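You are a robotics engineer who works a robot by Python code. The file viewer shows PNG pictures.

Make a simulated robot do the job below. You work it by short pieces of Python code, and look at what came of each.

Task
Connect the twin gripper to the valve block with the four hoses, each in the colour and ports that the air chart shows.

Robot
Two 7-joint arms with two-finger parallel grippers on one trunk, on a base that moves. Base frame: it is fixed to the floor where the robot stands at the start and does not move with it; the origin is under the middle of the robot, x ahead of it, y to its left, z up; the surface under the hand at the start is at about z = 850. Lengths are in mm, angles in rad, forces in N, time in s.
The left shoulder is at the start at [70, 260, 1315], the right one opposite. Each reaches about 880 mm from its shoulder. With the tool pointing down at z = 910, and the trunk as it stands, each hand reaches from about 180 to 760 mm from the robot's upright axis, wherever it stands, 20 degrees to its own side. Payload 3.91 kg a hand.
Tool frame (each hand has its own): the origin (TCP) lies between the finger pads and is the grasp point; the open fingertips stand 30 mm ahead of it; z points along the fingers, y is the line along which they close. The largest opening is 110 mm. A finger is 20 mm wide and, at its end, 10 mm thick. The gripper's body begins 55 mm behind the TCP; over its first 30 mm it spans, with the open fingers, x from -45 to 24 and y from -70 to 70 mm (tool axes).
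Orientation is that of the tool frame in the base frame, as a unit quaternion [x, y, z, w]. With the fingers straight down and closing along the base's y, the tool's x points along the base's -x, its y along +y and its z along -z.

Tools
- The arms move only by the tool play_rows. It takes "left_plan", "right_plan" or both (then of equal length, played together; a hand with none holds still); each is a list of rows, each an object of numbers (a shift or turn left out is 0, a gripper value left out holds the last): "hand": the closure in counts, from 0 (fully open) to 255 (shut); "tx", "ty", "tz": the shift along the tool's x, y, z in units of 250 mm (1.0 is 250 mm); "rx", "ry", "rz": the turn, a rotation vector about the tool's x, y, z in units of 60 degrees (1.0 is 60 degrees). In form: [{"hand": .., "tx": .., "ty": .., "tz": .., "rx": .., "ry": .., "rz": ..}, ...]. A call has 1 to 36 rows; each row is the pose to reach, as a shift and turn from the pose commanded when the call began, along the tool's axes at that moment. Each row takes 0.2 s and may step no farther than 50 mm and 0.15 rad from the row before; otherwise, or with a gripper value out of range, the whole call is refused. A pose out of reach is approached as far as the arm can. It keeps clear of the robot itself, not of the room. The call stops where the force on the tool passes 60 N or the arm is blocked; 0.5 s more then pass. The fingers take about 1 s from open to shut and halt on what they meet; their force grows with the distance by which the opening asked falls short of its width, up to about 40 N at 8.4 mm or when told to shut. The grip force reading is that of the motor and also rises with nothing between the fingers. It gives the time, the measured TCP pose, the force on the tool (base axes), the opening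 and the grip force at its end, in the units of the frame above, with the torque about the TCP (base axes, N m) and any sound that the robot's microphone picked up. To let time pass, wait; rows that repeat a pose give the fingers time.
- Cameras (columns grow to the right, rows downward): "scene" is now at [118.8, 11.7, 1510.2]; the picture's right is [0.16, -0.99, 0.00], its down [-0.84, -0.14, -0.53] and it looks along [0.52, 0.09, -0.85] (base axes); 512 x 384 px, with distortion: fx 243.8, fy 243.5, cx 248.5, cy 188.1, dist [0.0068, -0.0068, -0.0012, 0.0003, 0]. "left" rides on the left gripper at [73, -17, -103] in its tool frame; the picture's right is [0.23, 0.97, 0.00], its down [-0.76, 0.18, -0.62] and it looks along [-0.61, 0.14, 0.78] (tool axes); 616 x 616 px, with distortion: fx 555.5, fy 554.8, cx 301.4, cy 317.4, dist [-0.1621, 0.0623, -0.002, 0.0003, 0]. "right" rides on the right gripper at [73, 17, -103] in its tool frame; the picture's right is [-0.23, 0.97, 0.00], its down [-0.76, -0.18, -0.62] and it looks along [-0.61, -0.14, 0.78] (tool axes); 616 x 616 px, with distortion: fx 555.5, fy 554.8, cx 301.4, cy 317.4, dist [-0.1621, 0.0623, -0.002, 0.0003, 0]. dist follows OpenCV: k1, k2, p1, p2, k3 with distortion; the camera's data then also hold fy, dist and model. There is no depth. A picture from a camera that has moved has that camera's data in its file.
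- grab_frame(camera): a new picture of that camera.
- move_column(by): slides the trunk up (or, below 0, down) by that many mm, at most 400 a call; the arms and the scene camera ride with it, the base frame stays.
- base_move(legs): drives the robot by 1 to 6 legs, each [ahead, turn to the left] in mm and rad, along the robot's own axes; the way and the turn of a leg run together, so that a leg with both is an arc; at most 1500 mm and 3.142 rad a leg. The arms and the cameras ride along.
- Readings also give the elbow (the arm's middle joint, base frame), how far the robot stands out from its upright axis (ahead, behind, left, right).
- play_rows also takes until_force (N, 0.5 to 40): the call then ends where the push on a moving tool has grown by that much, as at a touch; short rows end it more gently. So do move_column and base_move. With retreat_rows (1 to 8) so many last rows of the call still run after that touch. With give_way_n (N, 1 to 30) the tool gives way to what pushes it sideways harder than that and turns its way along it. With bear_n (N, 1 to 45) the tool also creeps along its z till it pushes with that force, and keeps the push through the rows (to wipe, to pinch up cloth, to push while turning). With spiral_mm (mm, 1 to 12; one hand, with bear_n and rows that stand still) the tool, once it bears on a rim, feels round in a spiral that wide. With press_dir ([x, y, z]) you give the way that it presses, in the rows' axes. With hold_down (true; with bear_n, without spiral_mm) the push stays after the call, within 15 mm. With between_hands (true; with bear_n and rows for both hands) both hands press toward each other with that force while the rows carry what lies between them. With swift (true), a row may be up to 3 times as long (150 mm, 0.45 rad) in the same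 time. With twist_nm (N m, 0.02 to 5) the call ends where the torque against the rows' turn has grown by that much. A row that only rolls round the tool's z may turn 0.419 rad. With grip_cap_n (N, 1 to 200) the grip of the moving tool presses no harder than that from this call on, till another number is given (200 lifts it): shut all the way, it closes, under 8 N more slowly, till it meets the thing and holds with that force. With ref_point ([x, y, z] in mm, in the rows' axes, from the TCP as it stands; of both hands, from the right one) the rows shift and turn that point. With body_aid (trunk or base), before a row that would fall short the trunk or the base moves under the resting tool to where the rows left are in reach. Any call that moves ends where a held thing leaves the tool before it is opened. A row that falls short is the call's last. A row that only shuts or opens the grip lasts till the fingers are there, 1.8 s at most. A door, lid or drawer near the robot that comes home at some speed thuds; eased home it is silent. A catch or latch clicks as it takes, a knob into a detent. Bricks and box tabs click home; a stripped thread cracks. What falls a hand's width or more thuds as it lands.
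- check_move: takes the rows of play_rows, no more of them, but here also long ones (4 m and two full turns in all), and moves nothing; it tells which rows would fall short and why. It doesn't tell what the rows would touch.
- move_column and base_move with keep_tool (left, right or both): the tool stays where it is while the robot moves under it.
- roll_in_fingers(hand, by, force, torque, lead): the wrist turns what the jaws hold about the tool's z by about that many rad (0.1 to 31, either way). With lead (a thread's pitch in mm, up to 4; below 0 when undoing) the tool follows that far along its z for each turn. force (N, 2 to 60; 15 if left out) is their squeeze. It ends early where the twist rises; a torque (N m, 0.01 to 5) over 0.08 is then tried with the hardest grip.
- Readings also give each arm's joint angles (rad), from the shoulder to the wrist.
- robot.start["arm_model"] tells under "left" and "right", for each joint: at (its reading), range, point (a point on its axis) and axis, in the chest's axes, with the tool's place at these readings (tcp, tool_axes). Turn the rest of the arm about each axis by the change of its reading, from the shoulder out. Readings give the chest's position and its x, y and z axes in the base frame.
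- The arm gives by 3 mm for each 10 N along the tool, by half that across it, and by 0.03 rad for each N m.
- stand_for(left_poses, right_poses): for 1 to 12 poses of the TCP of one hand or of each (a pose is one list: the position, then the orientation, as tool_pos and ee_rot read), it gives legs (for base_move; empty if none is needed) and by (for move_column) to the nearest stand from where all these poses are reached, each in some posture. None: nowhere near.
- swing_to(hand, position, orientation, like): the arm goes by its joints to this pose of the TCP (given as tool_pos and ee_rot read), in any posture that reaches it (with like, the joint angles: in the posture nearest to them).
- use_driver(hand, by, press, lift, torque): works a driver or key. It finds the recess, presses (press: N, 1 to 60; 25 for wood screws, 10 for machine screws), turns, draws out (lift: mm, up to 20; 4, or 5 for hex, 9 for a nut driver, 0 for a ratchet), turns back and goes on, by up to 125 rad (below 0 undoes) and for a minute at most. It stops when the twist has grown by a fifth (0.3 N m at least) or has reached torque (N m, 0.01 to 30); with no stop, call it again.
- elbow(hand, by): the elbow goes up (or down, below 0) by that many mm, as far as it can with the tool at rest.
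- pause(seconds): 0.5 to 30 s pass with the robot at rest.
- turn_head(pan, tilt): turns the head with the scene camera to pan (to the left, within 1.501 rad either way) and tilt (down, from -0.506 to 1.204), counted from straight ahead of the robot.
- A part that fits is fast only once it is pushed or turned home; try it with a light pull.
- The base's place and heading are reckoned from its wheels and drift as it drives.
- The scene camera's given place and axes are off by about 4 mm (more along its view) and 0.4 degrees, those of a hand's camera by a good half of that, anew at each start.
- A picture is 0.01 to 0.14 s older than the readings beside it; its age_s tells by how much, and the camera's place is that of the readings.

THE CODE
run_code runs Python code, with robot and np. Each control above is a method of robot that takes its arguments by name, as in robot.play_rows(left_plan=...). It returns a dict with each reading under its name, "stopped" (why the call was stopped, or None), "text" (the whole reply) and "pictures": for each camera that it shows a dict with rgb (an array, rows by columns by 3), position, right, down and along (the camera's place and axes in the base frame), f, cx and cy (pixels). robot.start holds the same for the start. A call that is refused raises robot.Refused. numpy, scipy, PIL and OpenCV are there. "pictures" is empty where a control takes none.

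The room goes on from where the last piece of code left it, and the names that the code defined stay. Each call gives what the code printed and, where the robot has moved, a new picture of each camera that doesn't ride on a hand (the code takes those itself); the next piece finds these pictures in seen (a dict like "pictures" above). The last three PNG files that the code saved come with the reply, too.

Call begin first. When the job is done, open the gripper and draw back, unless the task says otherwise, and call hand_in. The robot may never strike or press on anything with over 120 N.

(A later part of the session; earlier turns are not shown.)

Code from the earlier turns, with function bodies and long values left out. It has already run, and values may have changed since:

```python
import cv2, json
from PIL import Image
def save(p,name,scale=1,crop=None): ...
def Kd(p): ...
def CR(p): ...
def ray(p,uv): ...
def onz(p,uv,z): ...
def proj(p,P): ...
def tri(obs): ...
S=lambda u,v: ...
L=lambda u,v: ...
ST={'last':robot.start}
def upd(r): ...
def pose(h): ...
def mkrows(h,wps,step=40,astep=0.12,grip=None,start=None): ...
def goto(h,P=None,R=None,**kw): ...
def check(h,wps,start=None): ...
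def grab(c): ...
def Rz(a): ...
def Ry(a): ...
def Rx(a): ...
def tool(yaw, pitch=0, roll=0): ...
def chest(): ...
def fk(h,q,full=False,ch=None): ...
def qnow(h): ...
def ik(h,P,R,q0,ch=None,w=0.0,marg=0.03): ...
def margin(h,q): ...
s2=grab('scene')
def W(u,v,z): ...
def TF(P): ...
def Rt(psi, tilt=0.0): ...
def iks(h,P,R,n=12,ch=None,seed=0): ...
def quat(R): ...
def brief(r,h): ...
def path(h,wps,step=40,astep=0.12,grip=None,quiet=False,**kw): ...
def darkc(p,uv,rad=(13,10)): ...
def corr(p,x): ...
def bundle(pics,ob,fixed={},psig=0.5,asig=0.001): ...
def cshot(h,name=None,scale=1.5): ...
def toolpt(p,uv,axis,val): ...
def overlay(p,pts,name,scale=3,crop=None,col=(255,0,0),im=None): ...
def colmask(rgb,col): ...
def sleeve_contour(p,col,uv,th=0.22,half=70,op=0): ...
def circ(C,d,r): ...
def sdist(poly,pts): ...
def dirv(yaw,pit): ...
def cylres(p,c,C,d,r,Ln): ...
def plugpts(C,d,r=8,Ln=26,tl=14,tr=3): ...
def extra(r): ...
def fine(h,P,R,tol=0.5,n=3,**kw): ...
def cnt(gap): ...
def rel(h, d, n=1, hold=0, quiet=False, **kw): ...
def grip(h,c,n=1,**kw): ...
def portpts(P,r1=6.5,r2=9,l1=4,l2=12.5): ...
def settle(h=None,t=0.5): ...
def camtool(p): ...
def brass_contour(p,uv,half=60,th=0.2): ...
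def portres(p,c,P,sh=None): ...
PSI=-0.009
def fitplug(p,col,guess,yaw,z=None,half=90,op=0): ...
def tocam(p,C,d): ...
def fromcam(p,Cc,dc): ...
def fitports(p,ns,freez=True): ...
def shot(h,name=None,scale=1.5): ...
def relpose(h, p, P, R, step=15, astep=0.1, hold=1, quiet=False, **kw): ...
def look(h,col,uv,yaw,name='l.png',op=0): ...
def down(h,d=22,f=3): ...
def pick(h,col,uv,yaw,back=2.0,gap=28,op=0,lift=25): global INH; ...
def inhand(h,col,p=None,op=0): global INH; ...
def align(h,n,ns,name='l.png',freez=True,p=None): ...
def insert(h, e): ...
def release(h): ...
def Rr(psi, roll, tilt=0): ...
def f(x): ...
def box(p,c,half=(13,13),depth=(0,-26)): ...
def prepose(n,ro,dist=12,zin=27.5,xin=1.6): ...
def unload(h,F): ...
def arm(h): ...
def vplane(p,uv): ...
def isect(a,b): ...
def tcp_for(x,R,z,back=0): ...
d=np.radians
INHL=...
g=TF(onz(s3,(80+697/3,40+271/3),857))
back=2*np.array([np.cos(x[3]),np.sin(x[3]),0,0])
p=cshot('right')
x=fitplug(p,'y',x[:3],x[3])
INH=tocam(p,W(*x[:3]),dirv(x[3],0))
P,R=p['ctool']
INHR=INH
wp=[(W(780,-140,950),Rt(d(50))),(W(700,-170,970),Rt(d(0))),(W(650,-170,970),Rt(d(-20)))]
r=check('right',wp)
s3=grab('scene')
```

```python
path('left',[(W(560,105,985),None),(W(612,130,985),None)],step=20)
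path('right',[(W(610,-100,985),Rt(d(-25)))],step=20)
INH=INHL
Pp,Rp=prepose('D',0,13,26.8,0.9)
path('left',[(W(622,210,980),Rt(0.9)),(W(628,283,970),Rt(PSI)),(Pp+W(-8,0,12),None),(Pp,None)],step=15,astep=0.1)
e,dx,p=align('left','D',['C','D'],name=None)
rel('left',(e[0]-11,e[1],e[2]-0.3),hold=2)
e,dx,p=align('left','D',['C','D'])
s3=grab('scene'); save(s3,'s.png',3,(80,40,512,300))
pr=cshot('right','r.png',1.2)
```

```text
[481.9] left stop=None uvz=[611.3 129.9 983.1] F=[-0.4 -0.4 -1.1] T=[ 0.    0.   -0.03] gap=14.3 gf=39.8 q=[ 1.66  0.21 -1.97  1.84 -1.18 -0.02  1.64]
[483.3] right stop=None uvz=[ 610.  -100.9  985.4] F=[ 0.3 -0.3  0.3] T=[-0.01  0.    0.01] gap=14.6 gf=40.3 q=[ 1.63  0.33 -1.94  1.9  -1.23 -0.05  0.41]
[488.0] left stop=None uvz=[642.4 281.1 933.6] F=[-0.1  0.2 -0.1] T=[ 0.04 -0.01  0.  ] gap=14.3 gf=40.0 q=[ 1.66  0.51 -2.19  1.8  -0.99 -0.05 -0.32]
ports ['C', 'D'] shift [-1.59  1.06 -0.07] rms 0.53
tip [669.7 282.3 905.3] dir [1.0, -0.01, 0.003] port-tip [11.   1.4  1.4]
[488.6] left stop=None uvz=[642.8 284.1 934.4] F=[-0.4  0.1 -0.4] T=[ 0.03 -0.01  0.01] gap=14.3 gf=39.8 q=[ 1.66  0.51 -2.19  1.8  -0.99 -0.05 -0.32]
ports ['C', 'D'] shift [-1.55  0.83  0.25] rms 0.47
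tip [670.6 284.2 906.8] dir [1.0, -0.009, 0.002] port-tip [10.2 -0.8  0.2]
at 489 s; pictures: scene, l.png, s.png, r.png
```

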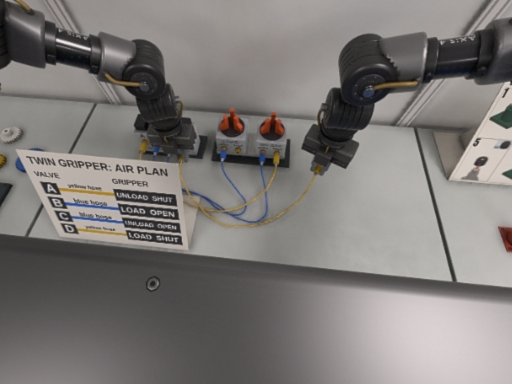

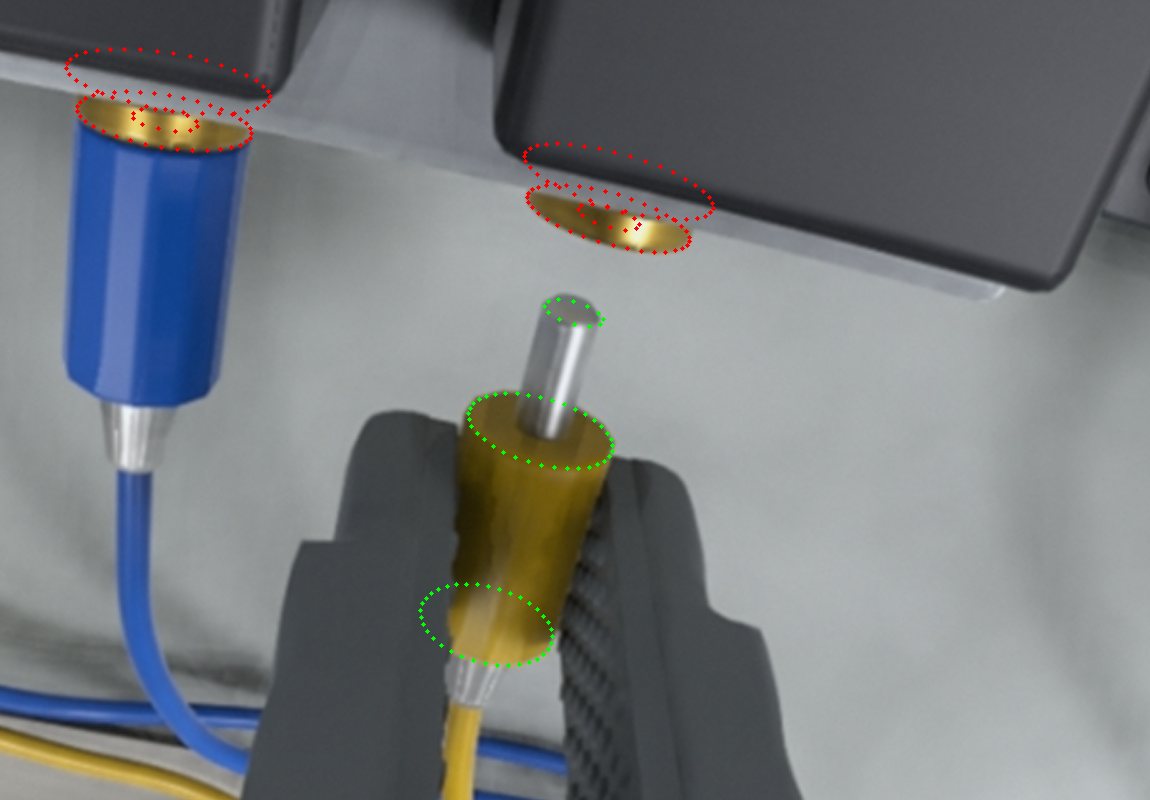

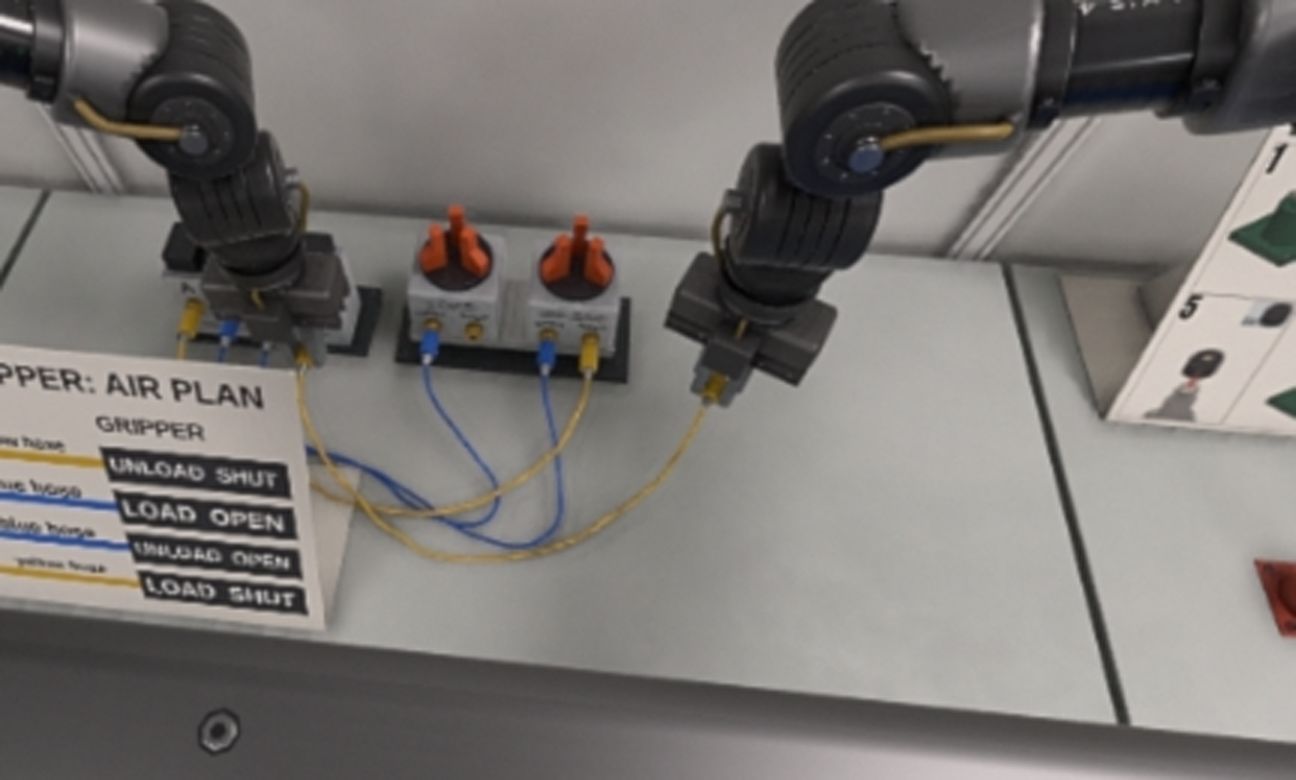

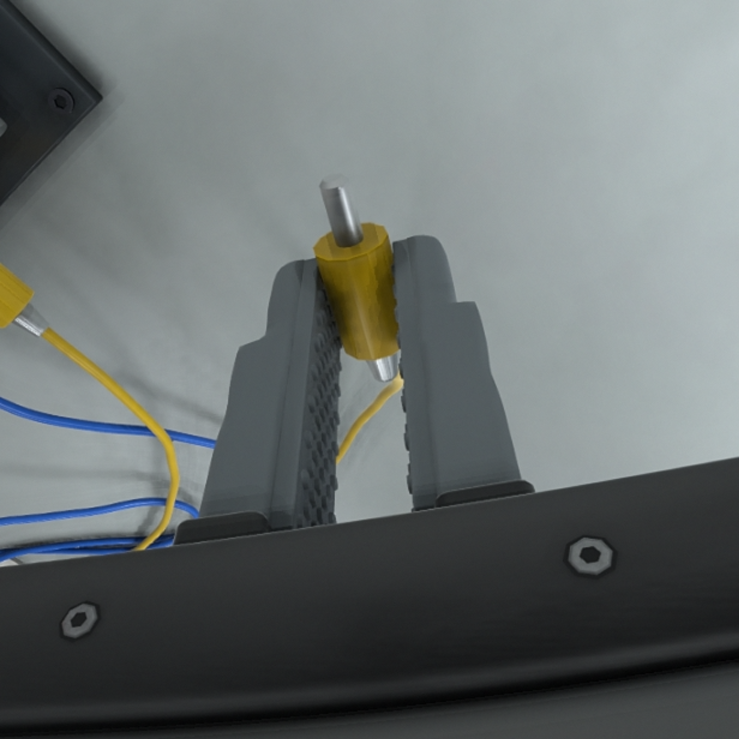

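```python
sn,F=insert('left',e+[0,0,-0.2])
if sn:
    ok=unload('left',F)
    if ok:
        release('left')
        path('left',[(W(645,330,1040),Rt(np.pi/2))])
        p=cshot('left','l.png')
```

```text
>> heard: snap
0.5:[0, 1, 0] 1.3:[0, -1, -1] 3.4:[-2, 0, 0] 3.1:[-3, 0, 0] 6.8:[-4, -1, 0] 7.8:[-5, 0, 2] 9.4:[-8, 1, 0] 9.8:[-9, 1, 0] 10.2:[-12, 0, 1] 12.7:[-9, -1, 0]* 14.1:[-13, -2, 2] 14.2:[-17, -3, 1] 14.3:[-22, -1, 2]
pull test [2.3 0.6 2.3] [6.7 0.9 1.1] 666.8 666.7
[502.5] left stop=None uvz=[667.1 281.2 935.4] F=[-0.3 -0.4 -0.1] T=[0.   0.01 0.01] gap=27.4 gf=0.1 q=[ 1.65  0.49 -2.18  1.7  -1.    0.   -0.38]
[503.8] left stop=None uvz=[662.4 282.1 986.1] F=[-0.3 -0.2 -1. ] T=[-0.    0.03  0.  ] gap=27.4 gf=0.0 q=[ 1.75  0.52 -2.14  1.79 -1.07  0.05 -0.33]
[507.0] left stop=None uvz=[ 645.9  331.5 1039.7] F=[0.2 0.7 0.2] T=[-0.03 -0.01 -0.01] gap=27.4 gf=0.0 q=[ 1.78  0.7  -1.98  1.9  -1.26  0.06  1.19]
at 507 s; pictures: scene, l.png
```

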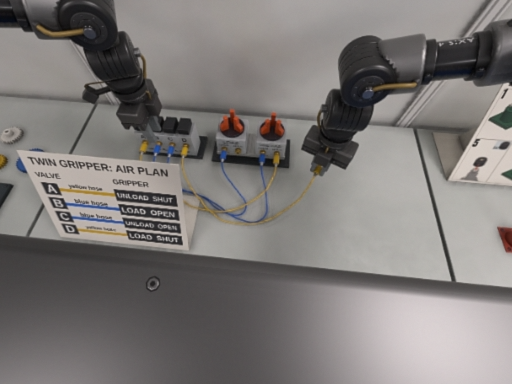

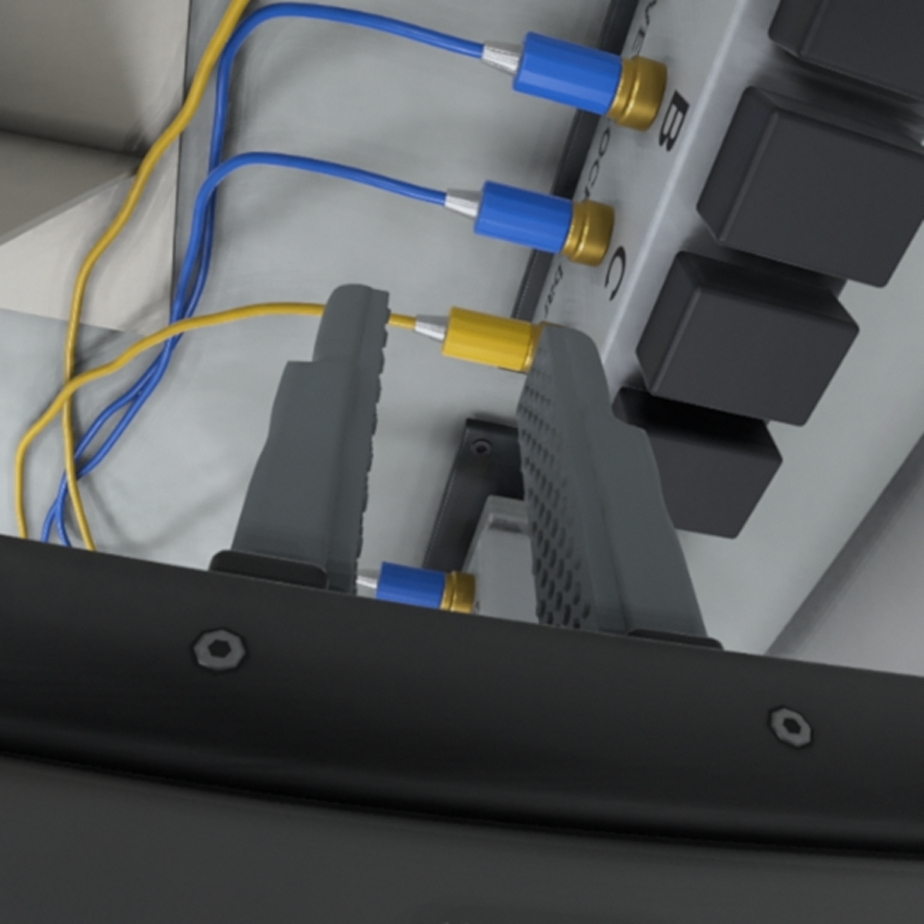

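```python
wp=[(W(630,200,1060),Rt(np.pi/2,-0.2)),(W(600,110,1030),Rt(np.pi/2,-0.5))]
r=check('left',wp)
if 'every row' in r['text']:
    path('left',wp,step=25); arm('left')
    p=cshot('left','l.png')
    u,v=proj(p,W(590,-95,955)).astype(int); print(u,v)
    save(p,'t.png',4,(max(0,u-120),max(0,v-100),u+100,v+100))
```

```text
5 every row is in reach
[509.4] left stop=None uvz=[ 599.4  108.4 1030. ] F=[-0.  -0.6 -0.5] T=[0.04 0.03 0.04] gap=27.4 gf=0.1 q=[ 1.58  0.53 -1.78  2.04 -0.89 -0.04  1.48]
left elbow [ 563.  464. 1311.] j5 [ 605.  235. 1266.] j6 [ 601.  198. 1198.]
237 323
at 509 s; pictures: scene, l.png, t.png
```

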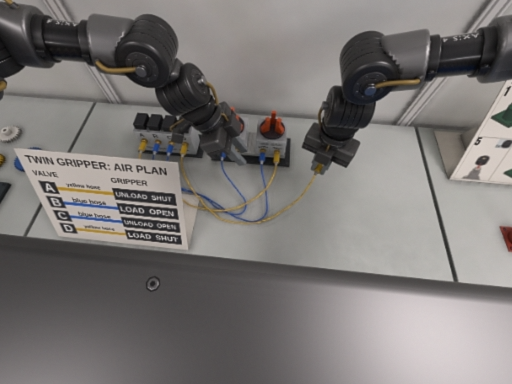

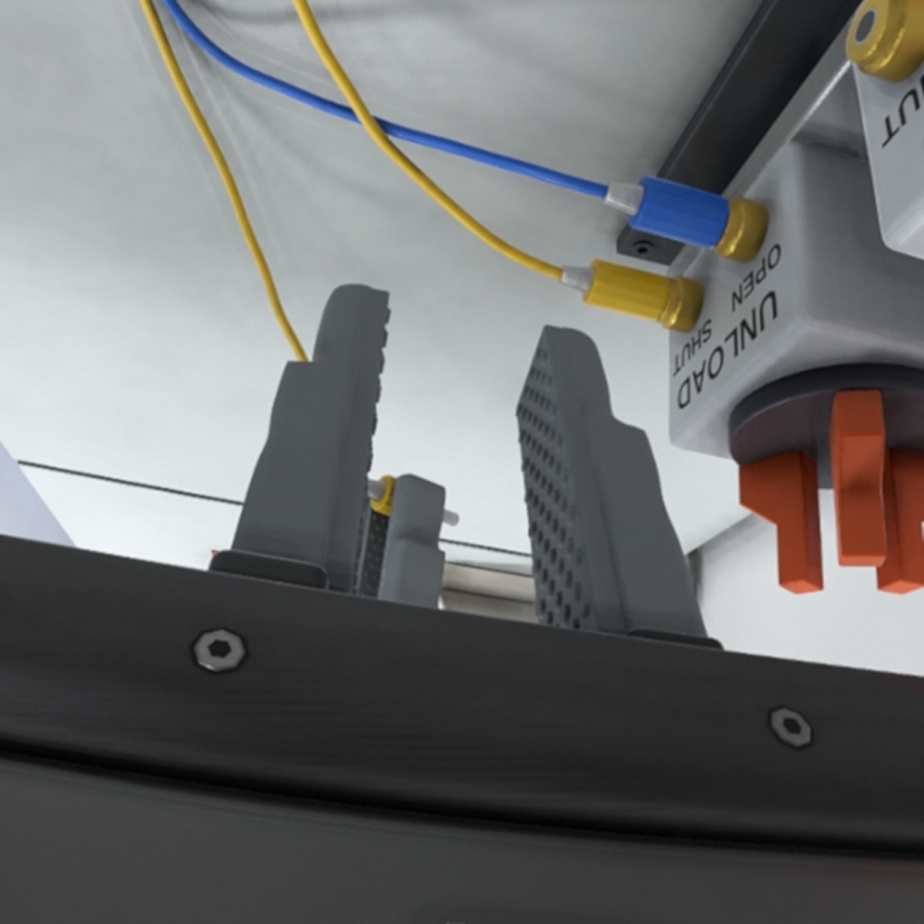

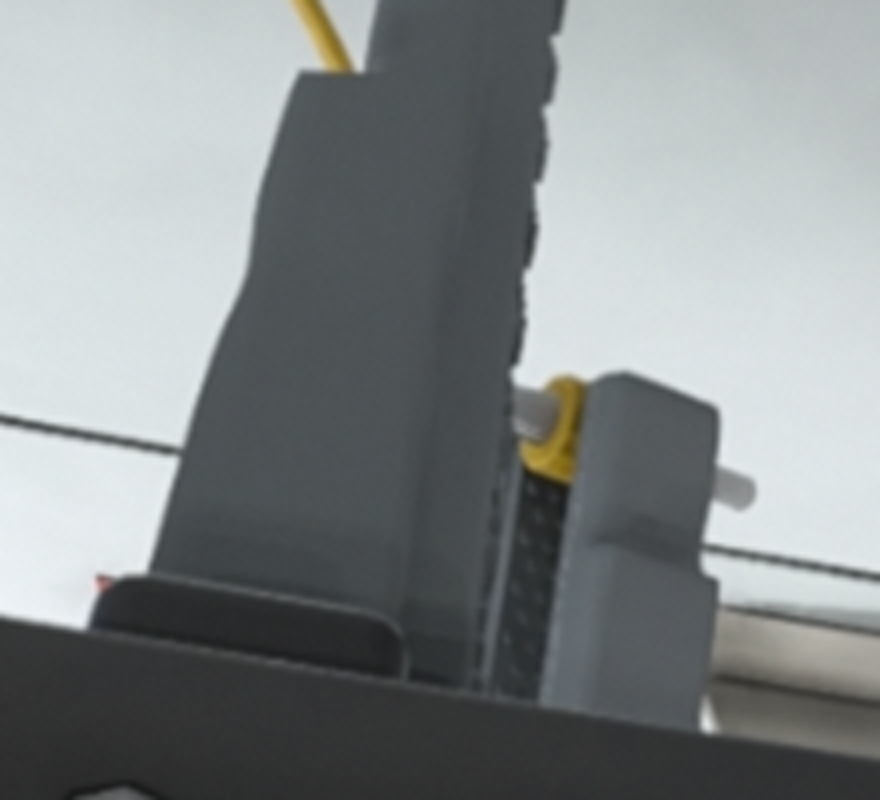

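```python
grip('left',cnt(90),2)
p=cshot('left')
u,v=proj(p,W(590,-95,955)).astype(int)
save(p,'t.png',4,(max(0,u-120),max(0,v-130),u+100,v+60))
```

```text
[510.7] left stop=None uvz=[ 599.6  108.6 1029.8] F=[-0.7 -0.9 -0.6] T=[-0.02 -0.01 -0.01] gap=89.8 gf=0.0 q=[ 1.58  0.53 -1.78  2.04 -0.89 -0.04  1.48]
at 511 s; pictures: scene, t.png
```

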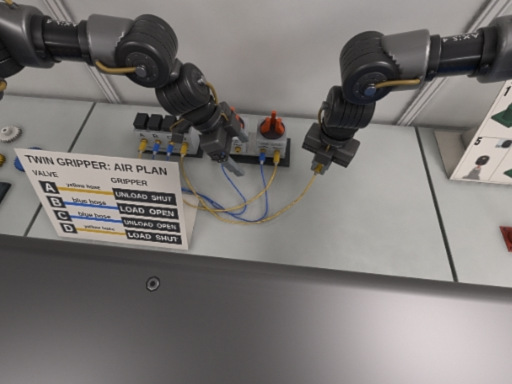

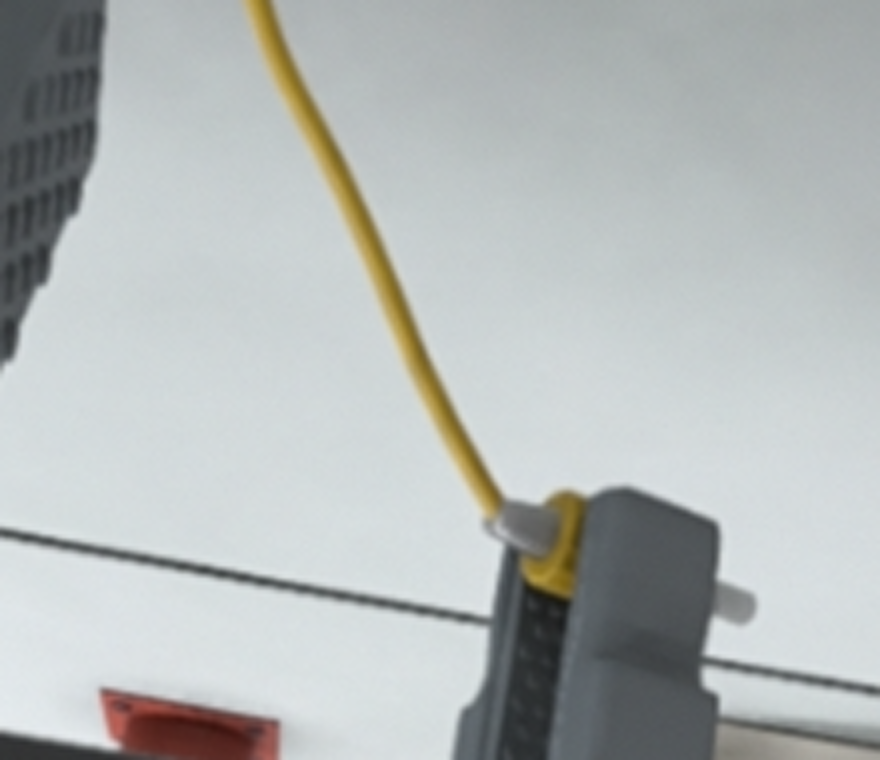

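```python
def side(P):
    p=cshot('left'); u,v=proj(p,P).astype(int); u=min(max(u,110),500); v=min(max(v,130),550)
    return cv2.resize(p['rgb'][v-130:v+60,u-110:u+80],None,fx=2.5,fy=2.5,interpolation=cv2.INTER_CUBIC)
def top():
    return cv2.resize(grab('right')['rgb'][130:440,150:460],(475,475),interpolation=cv2.INTER_CUBIC)
Cp=W(610,-101,965)
def hold_at(R): return (Cp-R[:,2]*29,R)
T1=[];T2=[]
for R in (Rt(d(-25),0.7),Rt(d(-25)),Rr(d(-25),0.7),):
    r=check('right',[hold_at(R)])
    if 'every row' in r['text']: path('right',[hold_at(R)],astep=0.1)
    T1.append(side(Cp)); T2.append(top())
Image.fromarray(np.vstack([np.hstack(T1),np.hstack(T2)])).save('t.png')
```

```text
4 every row is in reach
[512.7] right stop=None uvz=[593.9 -92.9 986.1] F=[ 1.4 -0.  -0.3] T=[ 0.04  0.01 -0.04] gap=14.6 gf=39.8 q=[ 1.79 -0.28 -2.39  2.2  -1.42 -0.51  1.41]
4 every row is in reach
[514.8] right stop=None uvz=[610.3 -99.4 994.8] F=[-0.7 -0.9  0.5] T=[0. 0. 0.] gap=14.6 gf=40.0 q=[ 1.83  0.26 -2.18  1.95 -0.98  0.05  0.48]
4 every row is in reach
[516.9] right stop=None uvz=[ 600.4 -119.   986.6] F=[ 0.1  0.4 -0.8] T=[ 0.03 -0.03  0.02] gap=14.6 gf=40.0 q=[ 1.55  0.84 -2.08  2.18 -0.39 -0.32 -0.1 ]
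at 517 s; pictures: scene, t.png
```

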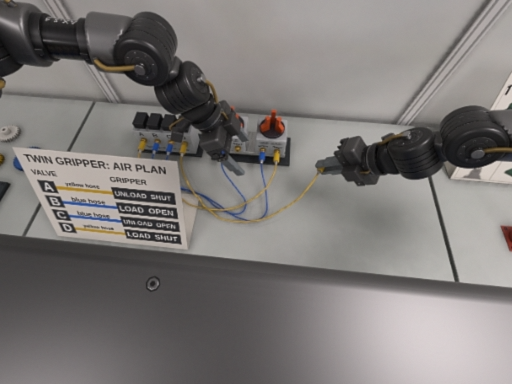

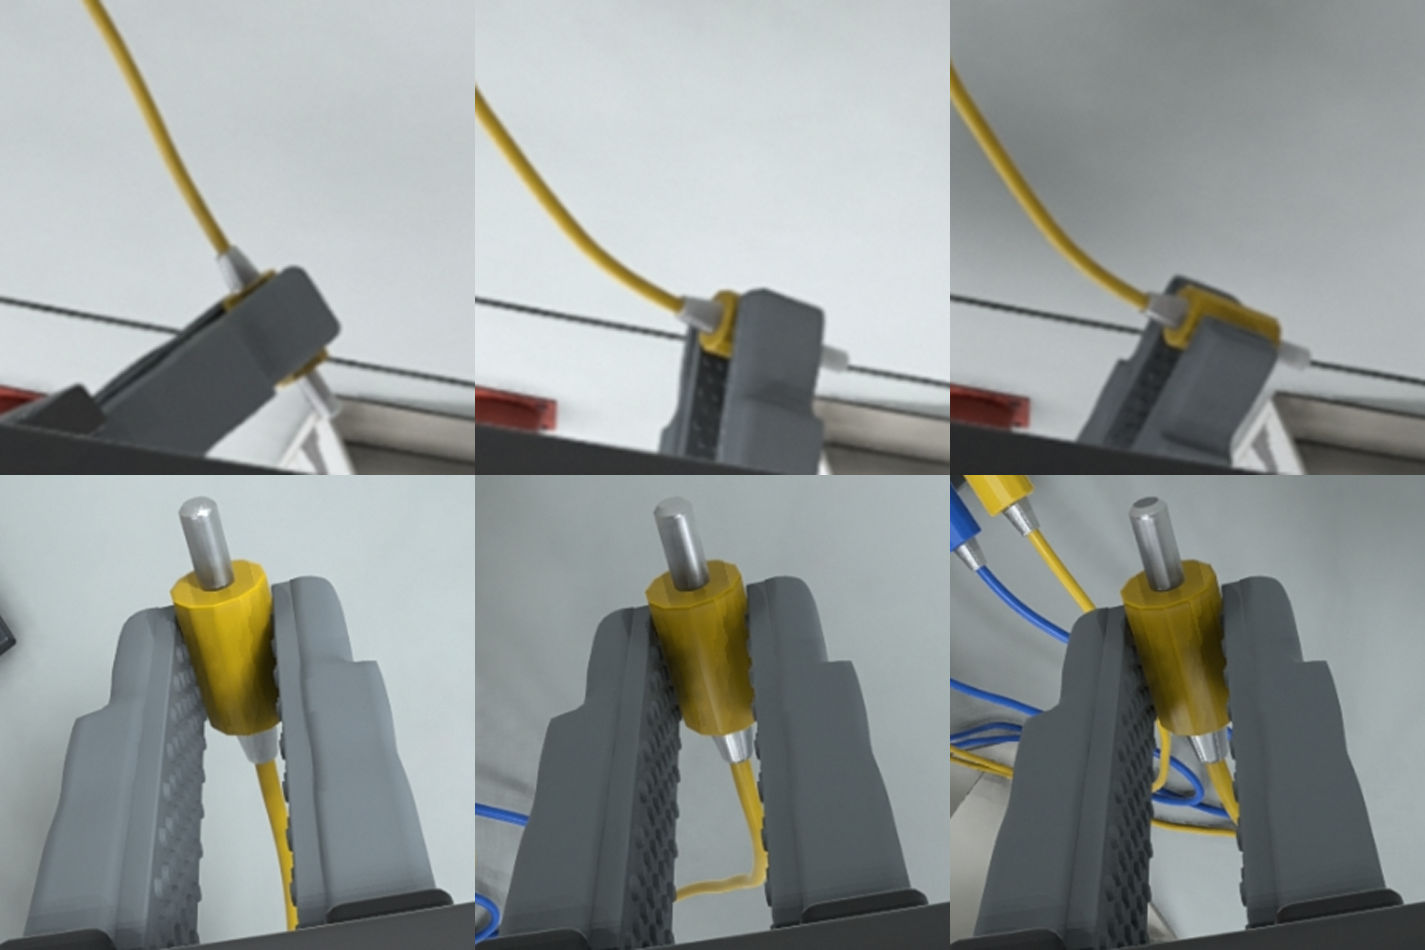

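```python
path('right',[hold_at(Rt(d(-25)))],astep=0.1)
path('left',[(W(620,220,1130),Rt(np.pi/2,-0.2)),(W(620,380,1200),Rt(np.pi/2)),(W(600,470,1200),None)])
INH=INHR; inhand('right','y')
ro=0.08
Pp,Rp=prepose('LS',ro,13,29.7,1.5)
wp=[(W(600,0,1000),Rt(d(-10))),(W(600,115,990),Rp),(Pp+W(-15,0,12),Rp),(Pp,Rp)]
r=check('right',wp+[(Pp+W(40,0,0),Rp)])
if 'every row' in r['text']:
    path('right',wp,step=15,astep=0.1)
    e,dx,p=align('right','LS',['LO','LS'],name=None)
    rel('right',(e[0]-12.5,e[1],e[2]+0.5),hold=2)
    e,dx,p=align('right','LS',['LO','LS'])
s3=grab('scene'); save(s3,'s.png',3,(80,40,512,300))
```

```text
[519.0] right stop=None uvz=[ 611.  -101.8  994.5] F=[ 0.1 -0.1  0.3] T=[-0.01 -0.01 -0.03] gap=14.6 gf=39.8 q=[ 1.83  0.26 -2.17  1.95 -1.    0.05  0.48]
[522.0] left stop=None uvz=[ 599.3  471.6 1199.9] F=[ 0.3 -0.1  0.5] T=[-0.06  0.01  0.02] gap=89.8 gf=0.0 q=[ 2.45  0.95 -2.33  1.95 -1.41  0.44  0.86]
inhand [ 1.38 -0.15 -0.  ] z 30.0 rms 0.92
7 every row is in reach
[526.7] right stop=None uvz=[640.5 120.5 936.2] F=[-0.8 -0.3 -0.9] T=[ 0.   -0.03  0.06] gap=14.6 gf=39.9 q=[ 1.62 -0.25 -2.12  1.31 -0.96  0.18  0.04]
ports ['LO', 'LS'] shift [-0.97 -0.4  -1.02] rms 0.35
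tip [667.6 123.5 906.1] dir [1.0, -0.005, -0.003] port-tip [11.5 -0.8 -0.3]
[527.4] right stop=None uvz=[640.3 120.4 936.3] F=[-0.8  0.8 -1. ] T=[ 0.    0.02 -0.01] gap=14.6 gf=39.8 q=[ 1.62 -0.25 -2.12  1.31 -0.96  0.18  0.04]
ports ['LO', 'LS'] shift [-1.02 -0.35 -0.98] rms 0.38
tip [667.4 123.3 906.3] dir [1.0, -0.005, -0.002] port-tip [11.7 -0.5 -0.4]
at 527 s; pictures: scene, g.png, l.png, s.png
```

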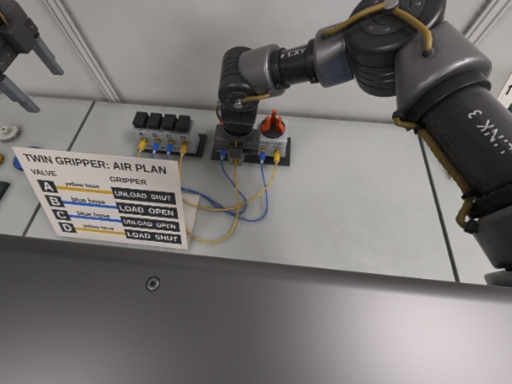

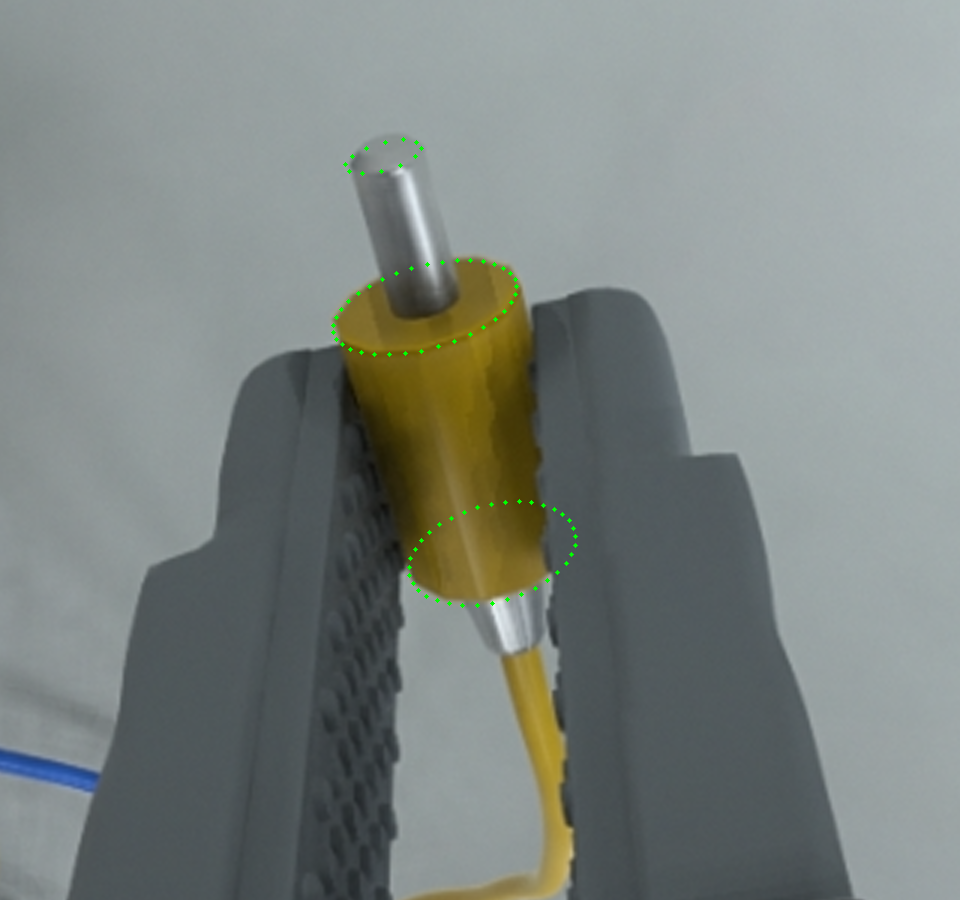

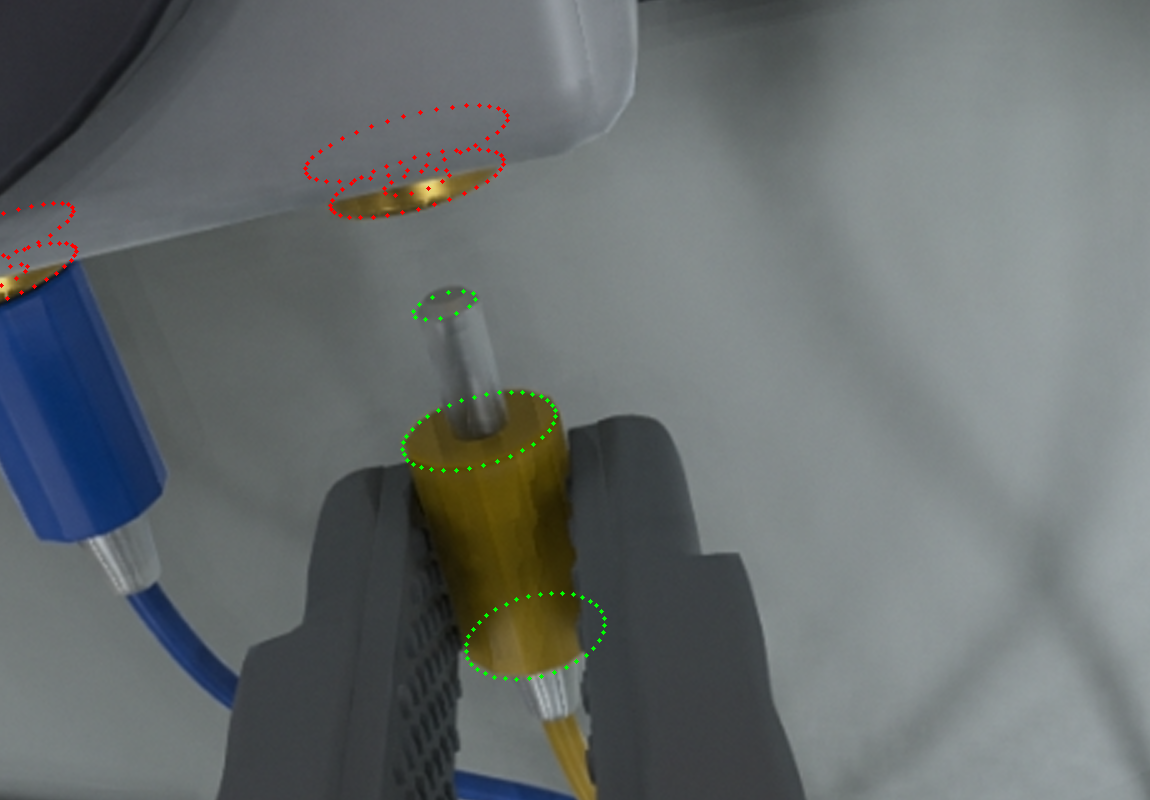

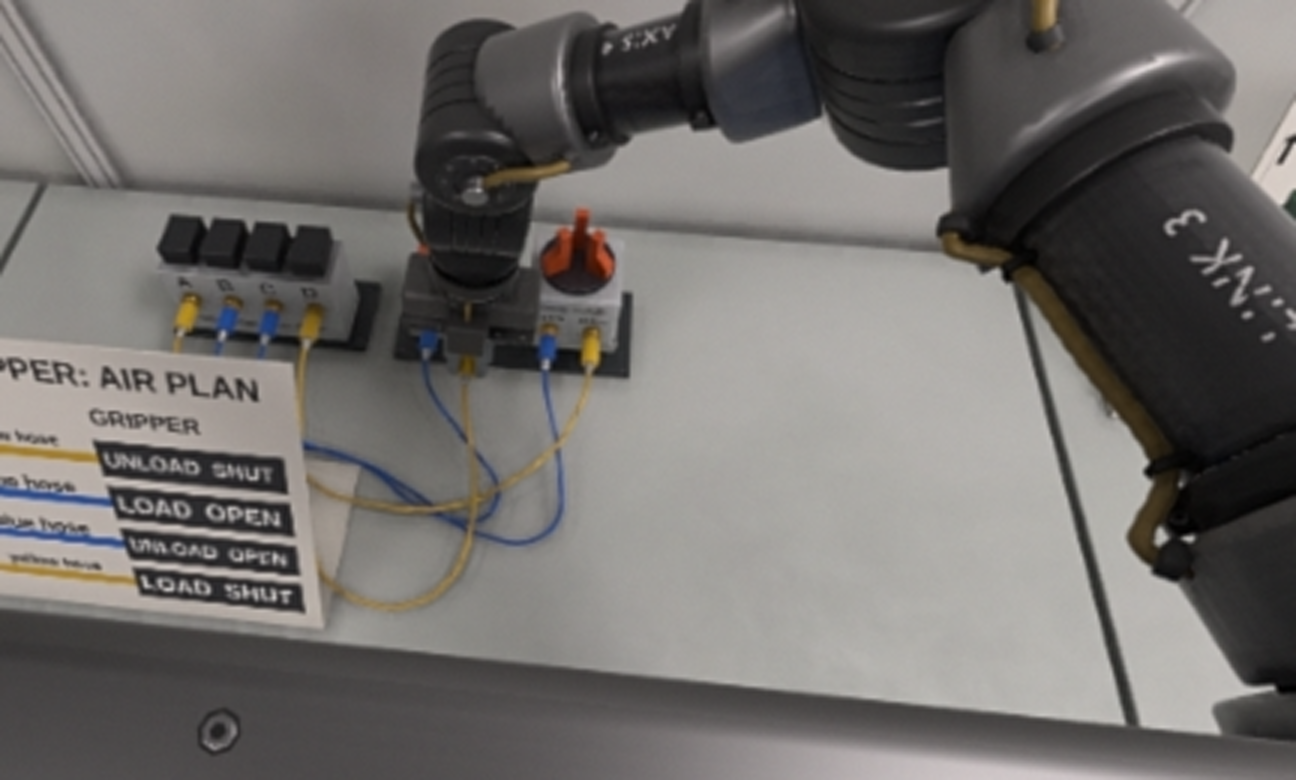

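```python
sn,F=insert('right',e+[0,0.2,0.9])
if sn:
    ok=unload('right',F)
    if ok:
        grip('right',cnt(27),2)
        rel('right',(-5,-4,50),n=4)
        path('right',[(W(620,60,1060),Rt(0))])
s3=grab('scene'); save(s3,'s.png',3,(80,40,512,300))
```

```text
>> heard: snap
-2.7:[1, -1, -1] -1.4:[0, 1, 0] 1.9:[-2, -1, 1] 2.6:[-3, -2, 1] 5.6:[-2, -2, 2] 5.3:[-4, -2, 0] 8.3:[-6, -1, 3] 8.8:[-8, -1, 3] 8.8:[-11, -2, 1] 11.9:[-9, -3, 2]* 12.4:[-10, -2, 2] 12.5:[-14, -4, 0] 12.6:[-18, -4, 3]
pull test [-0.7 -1.2  2.5] [6.9 1.1 2.7] 664.1 664.5
[542.2] right stop=None uvz=[663.4 121.5 936. ] F=[-1.  -0.3  0.3] T=[ 0.    0.02 -0.01] gap=27.5 gf=0.0 q=[ 1.59 -0.26 -2.1   1.18 -1.    0.23 -0.07]
[543.5] right stop=None uvz=[658.6 117.  987.3] F=[0.7 0.2 0.2] T=[ 0.02  0.01 -0.02] gap=27.5 gf=0.1 q=[ 1.69 -0.22 -2.02  1.29 -1.06  0.24 -0.02]
[544.5] right stop=None uvz=[ 621.7   58.6 1058.6] F=[-0.1 -0.1  0.6] T=[-0.01  0.02  0.  ] gap=27.5 gf=0.1 q=[ 1.85 -0.08 -1.93  1.64 -1.17  0.25  0.14]
at 544 s; pictures: scene, s.png
```

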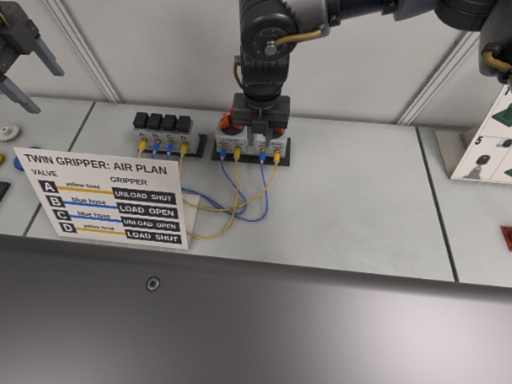

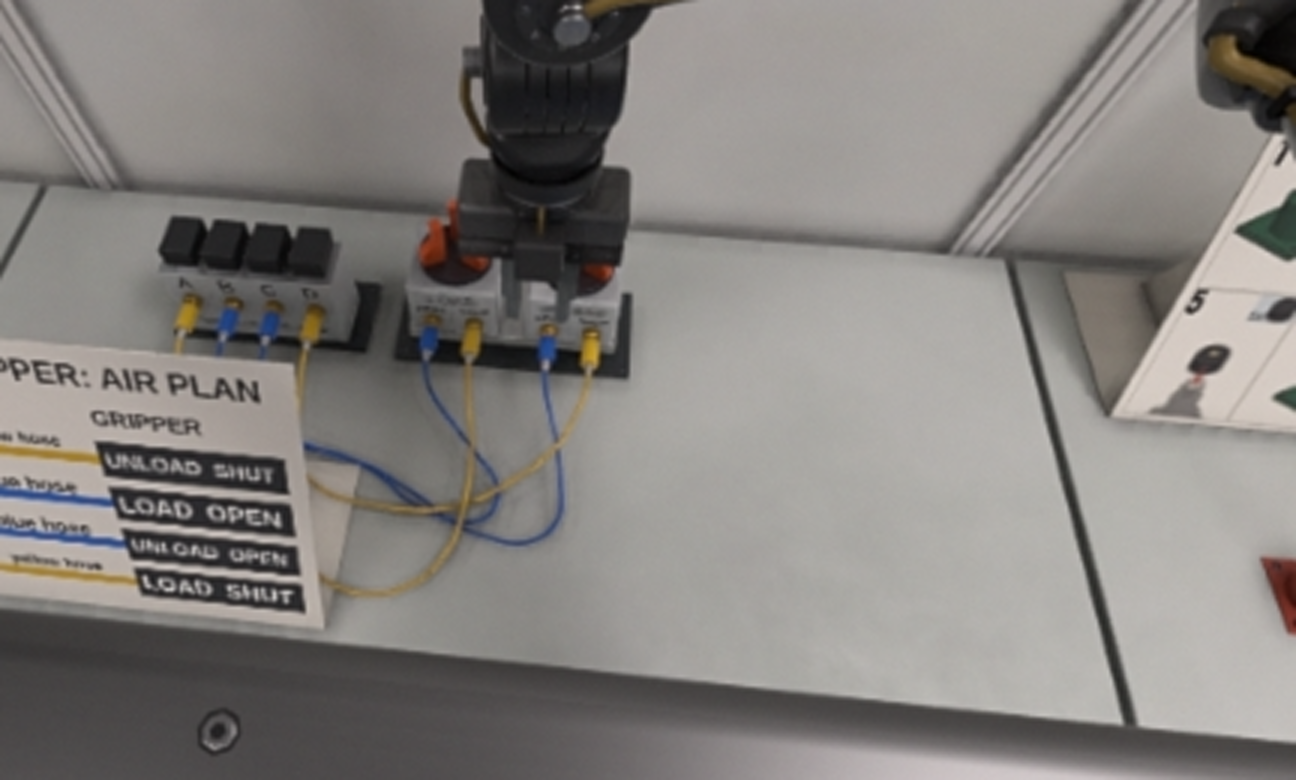

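```python
wp=[(W(640,60,1070),Rt(-np.pi/2)),(W(660,85,1070),Rt(-np.pi+0.5))]
r=check('right',wp)
if 'every row' in r['text']: path('right',wp,grip=0)
p=cshot('right'); Image.fromarray(cv2.resize(p['rgb'][::-1,::-1].copy(),None,fx=1.5,fy=1.5,interpolation=cv2.INTER_CUBIC)).save('r.png')
path('right',[(W(620,-100,1120),Rt(-np.pi/2)),(W(570,-300,1160),None)],grip=0)
wp=[(W(660,360,1180),Rt(np.pi-0.25)),(W(665,345,1060),None)]
r=check('left',wp)
if 'every row' in r['text']: path('left',wp,grip=0)
p=cshot('left'); Image.fromarray(cv2.resize(p['rgb'][::-1,::-1].copy(),None,fx=1.5,fy=1.5,interpolation=cv2.INTER_CUBIC)).save('l.png')
path('left',[(W(660,360,1180),None),(W(590,470,1220),None)],grip=0)
settle('left',3); brief(ST['last'],'right')
s4=grab('scene')
print('chart corners now',TF(onz(s4,proj(s4,onz(s2,S(470,622),850)),850)).round())
im=overlay(s4,[onz(s2,S(470,622),850),onz(s2,S(148,590),850),onz(s2,S(501,491),850),W(529.8,221.2,1069.8)],'s.png',2.5)
```

```text
14 every row is in reach
[549.5] right stop=None uvz=[ 657.5   86.4 1068.9] F=[-0.3  0.3  0.5] T=[0.   0.   0.02] gap=109.6 gf=0.0 q=[ 1.82 -0.16 -1.88  1.36 -1.28  0.31  2.6 ]
[553.2] right stop=None uvz=[ 571.6 -300.5 1159. ] F=[0.5 0.6 0. ] T=[0.01 0.01 0.02] gap=109.6 gf=0.1 q=[ 2.29  0.86 -2.18  2.2  -1.26  0.34  1.25]
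10 every row is in reach
[556.9] left stop=None uvz=[ 667.9  340.8 1059.2] F=[0.1 0.8 0. ] T=[-0.01 -0.01  0.01] gap=109.8 gf=0.1 q=[ 1.95  0.65 -2.16  1.84 -1.16  0.19  2.47]
  OFF 5.1 0.004
[559.8] left stop=None uvz=[ 585.7  471.7 1222.8] F=[ 0.5 -0.2 -0.7] T=[ 0.    0.02 -0.01] gap=109.8 gf=0.1 q=[ 2.55  0.94 -2.37  1.98 -1.42  0.49  2.18]
  OFF 5.4 0
[562.8] left stop=None uvz=[ 585.4  471.8 1222.8] F=[0.  0.2 0.4] T=[-0.02  0.01 -0.02] gap=109.8 gf=0.0 q=[ 2.55  0.94 -2.37  1.98 -1.42  0.49  2.18]
[562.8] right stop=None uvz=[ 572.4 -301.6 1157.5] F=[-0.5  0.6  0.4] T=[0.01 0.01 0.  ] gap=109.6 gf=0.1 q=[ 2.29  0.85 -2.18  2.2  -1.27  0.34  1.25]
chart corners now [398. 223. 850.]
at 563 s; pictures: scene, r.png, l.png, s.png
```

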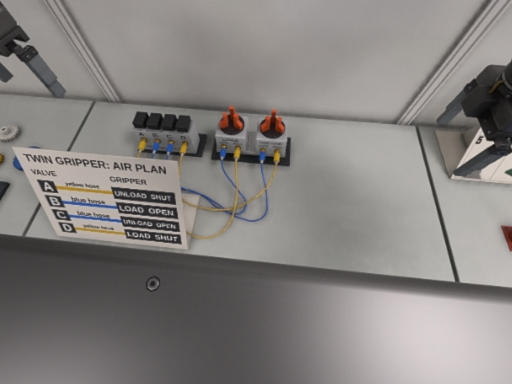

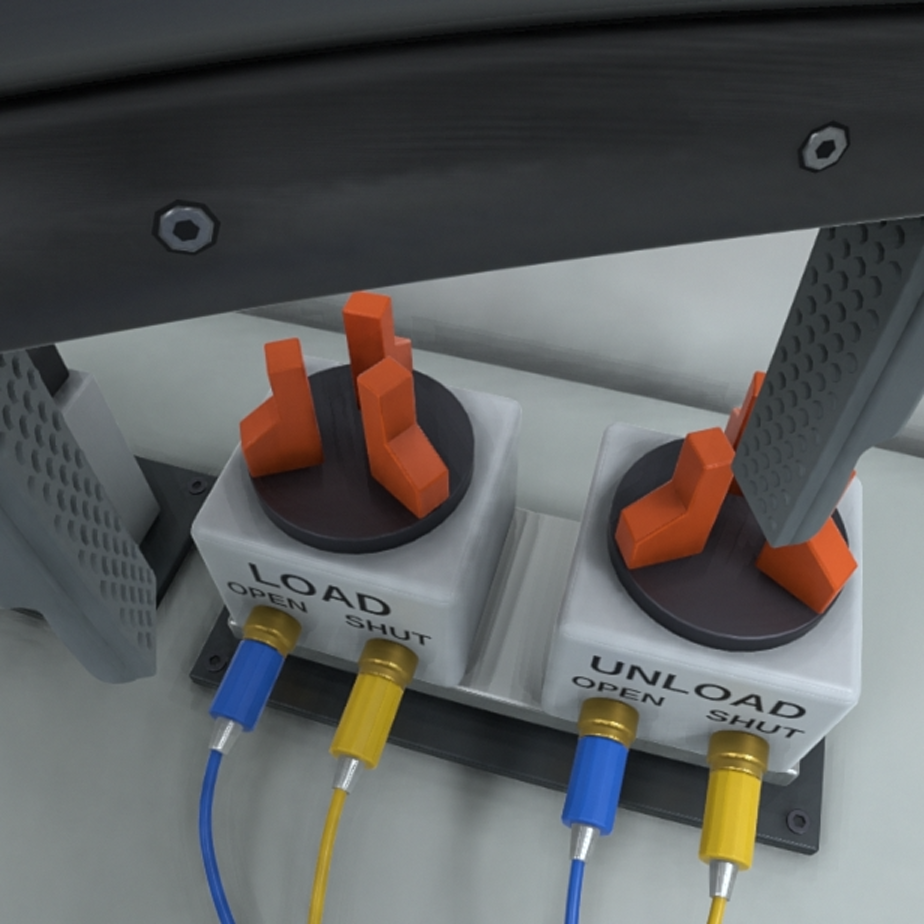

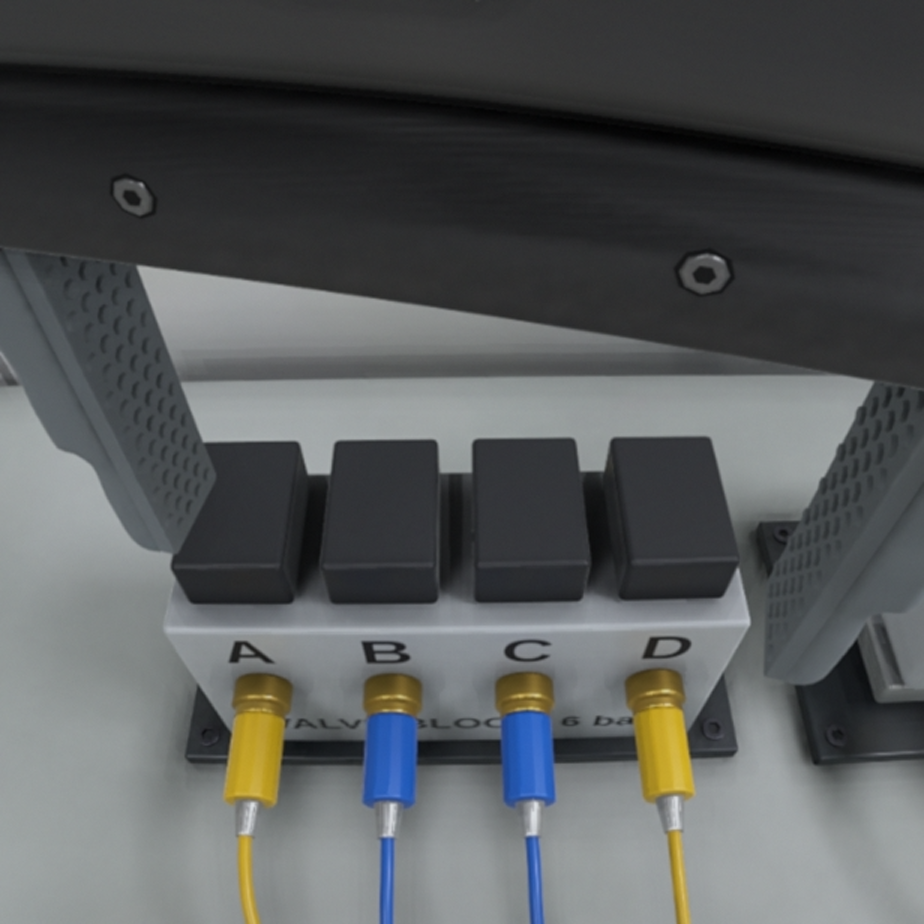

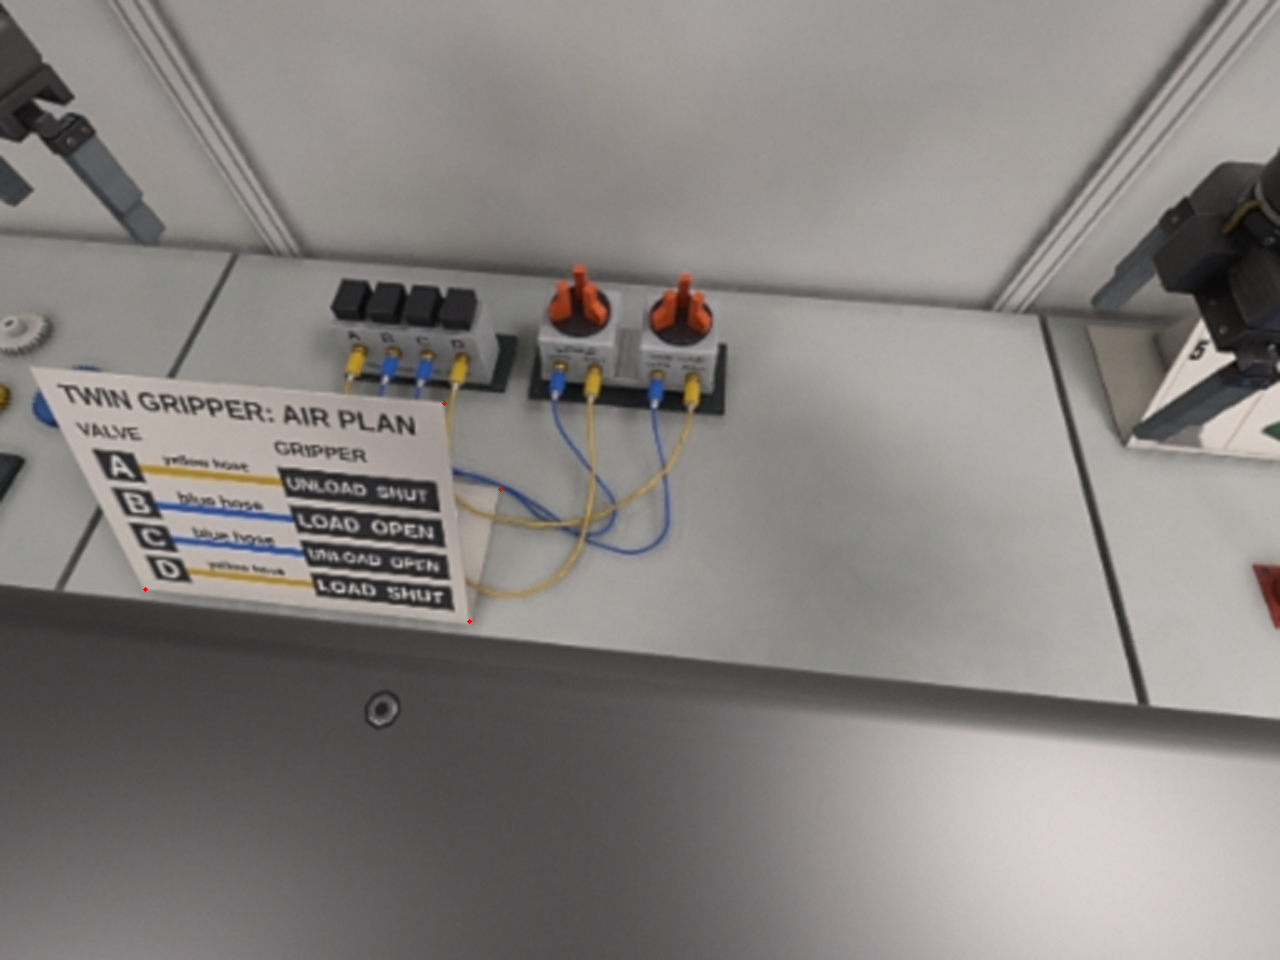

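Request:
hand_in()

```text
Handed in.
```

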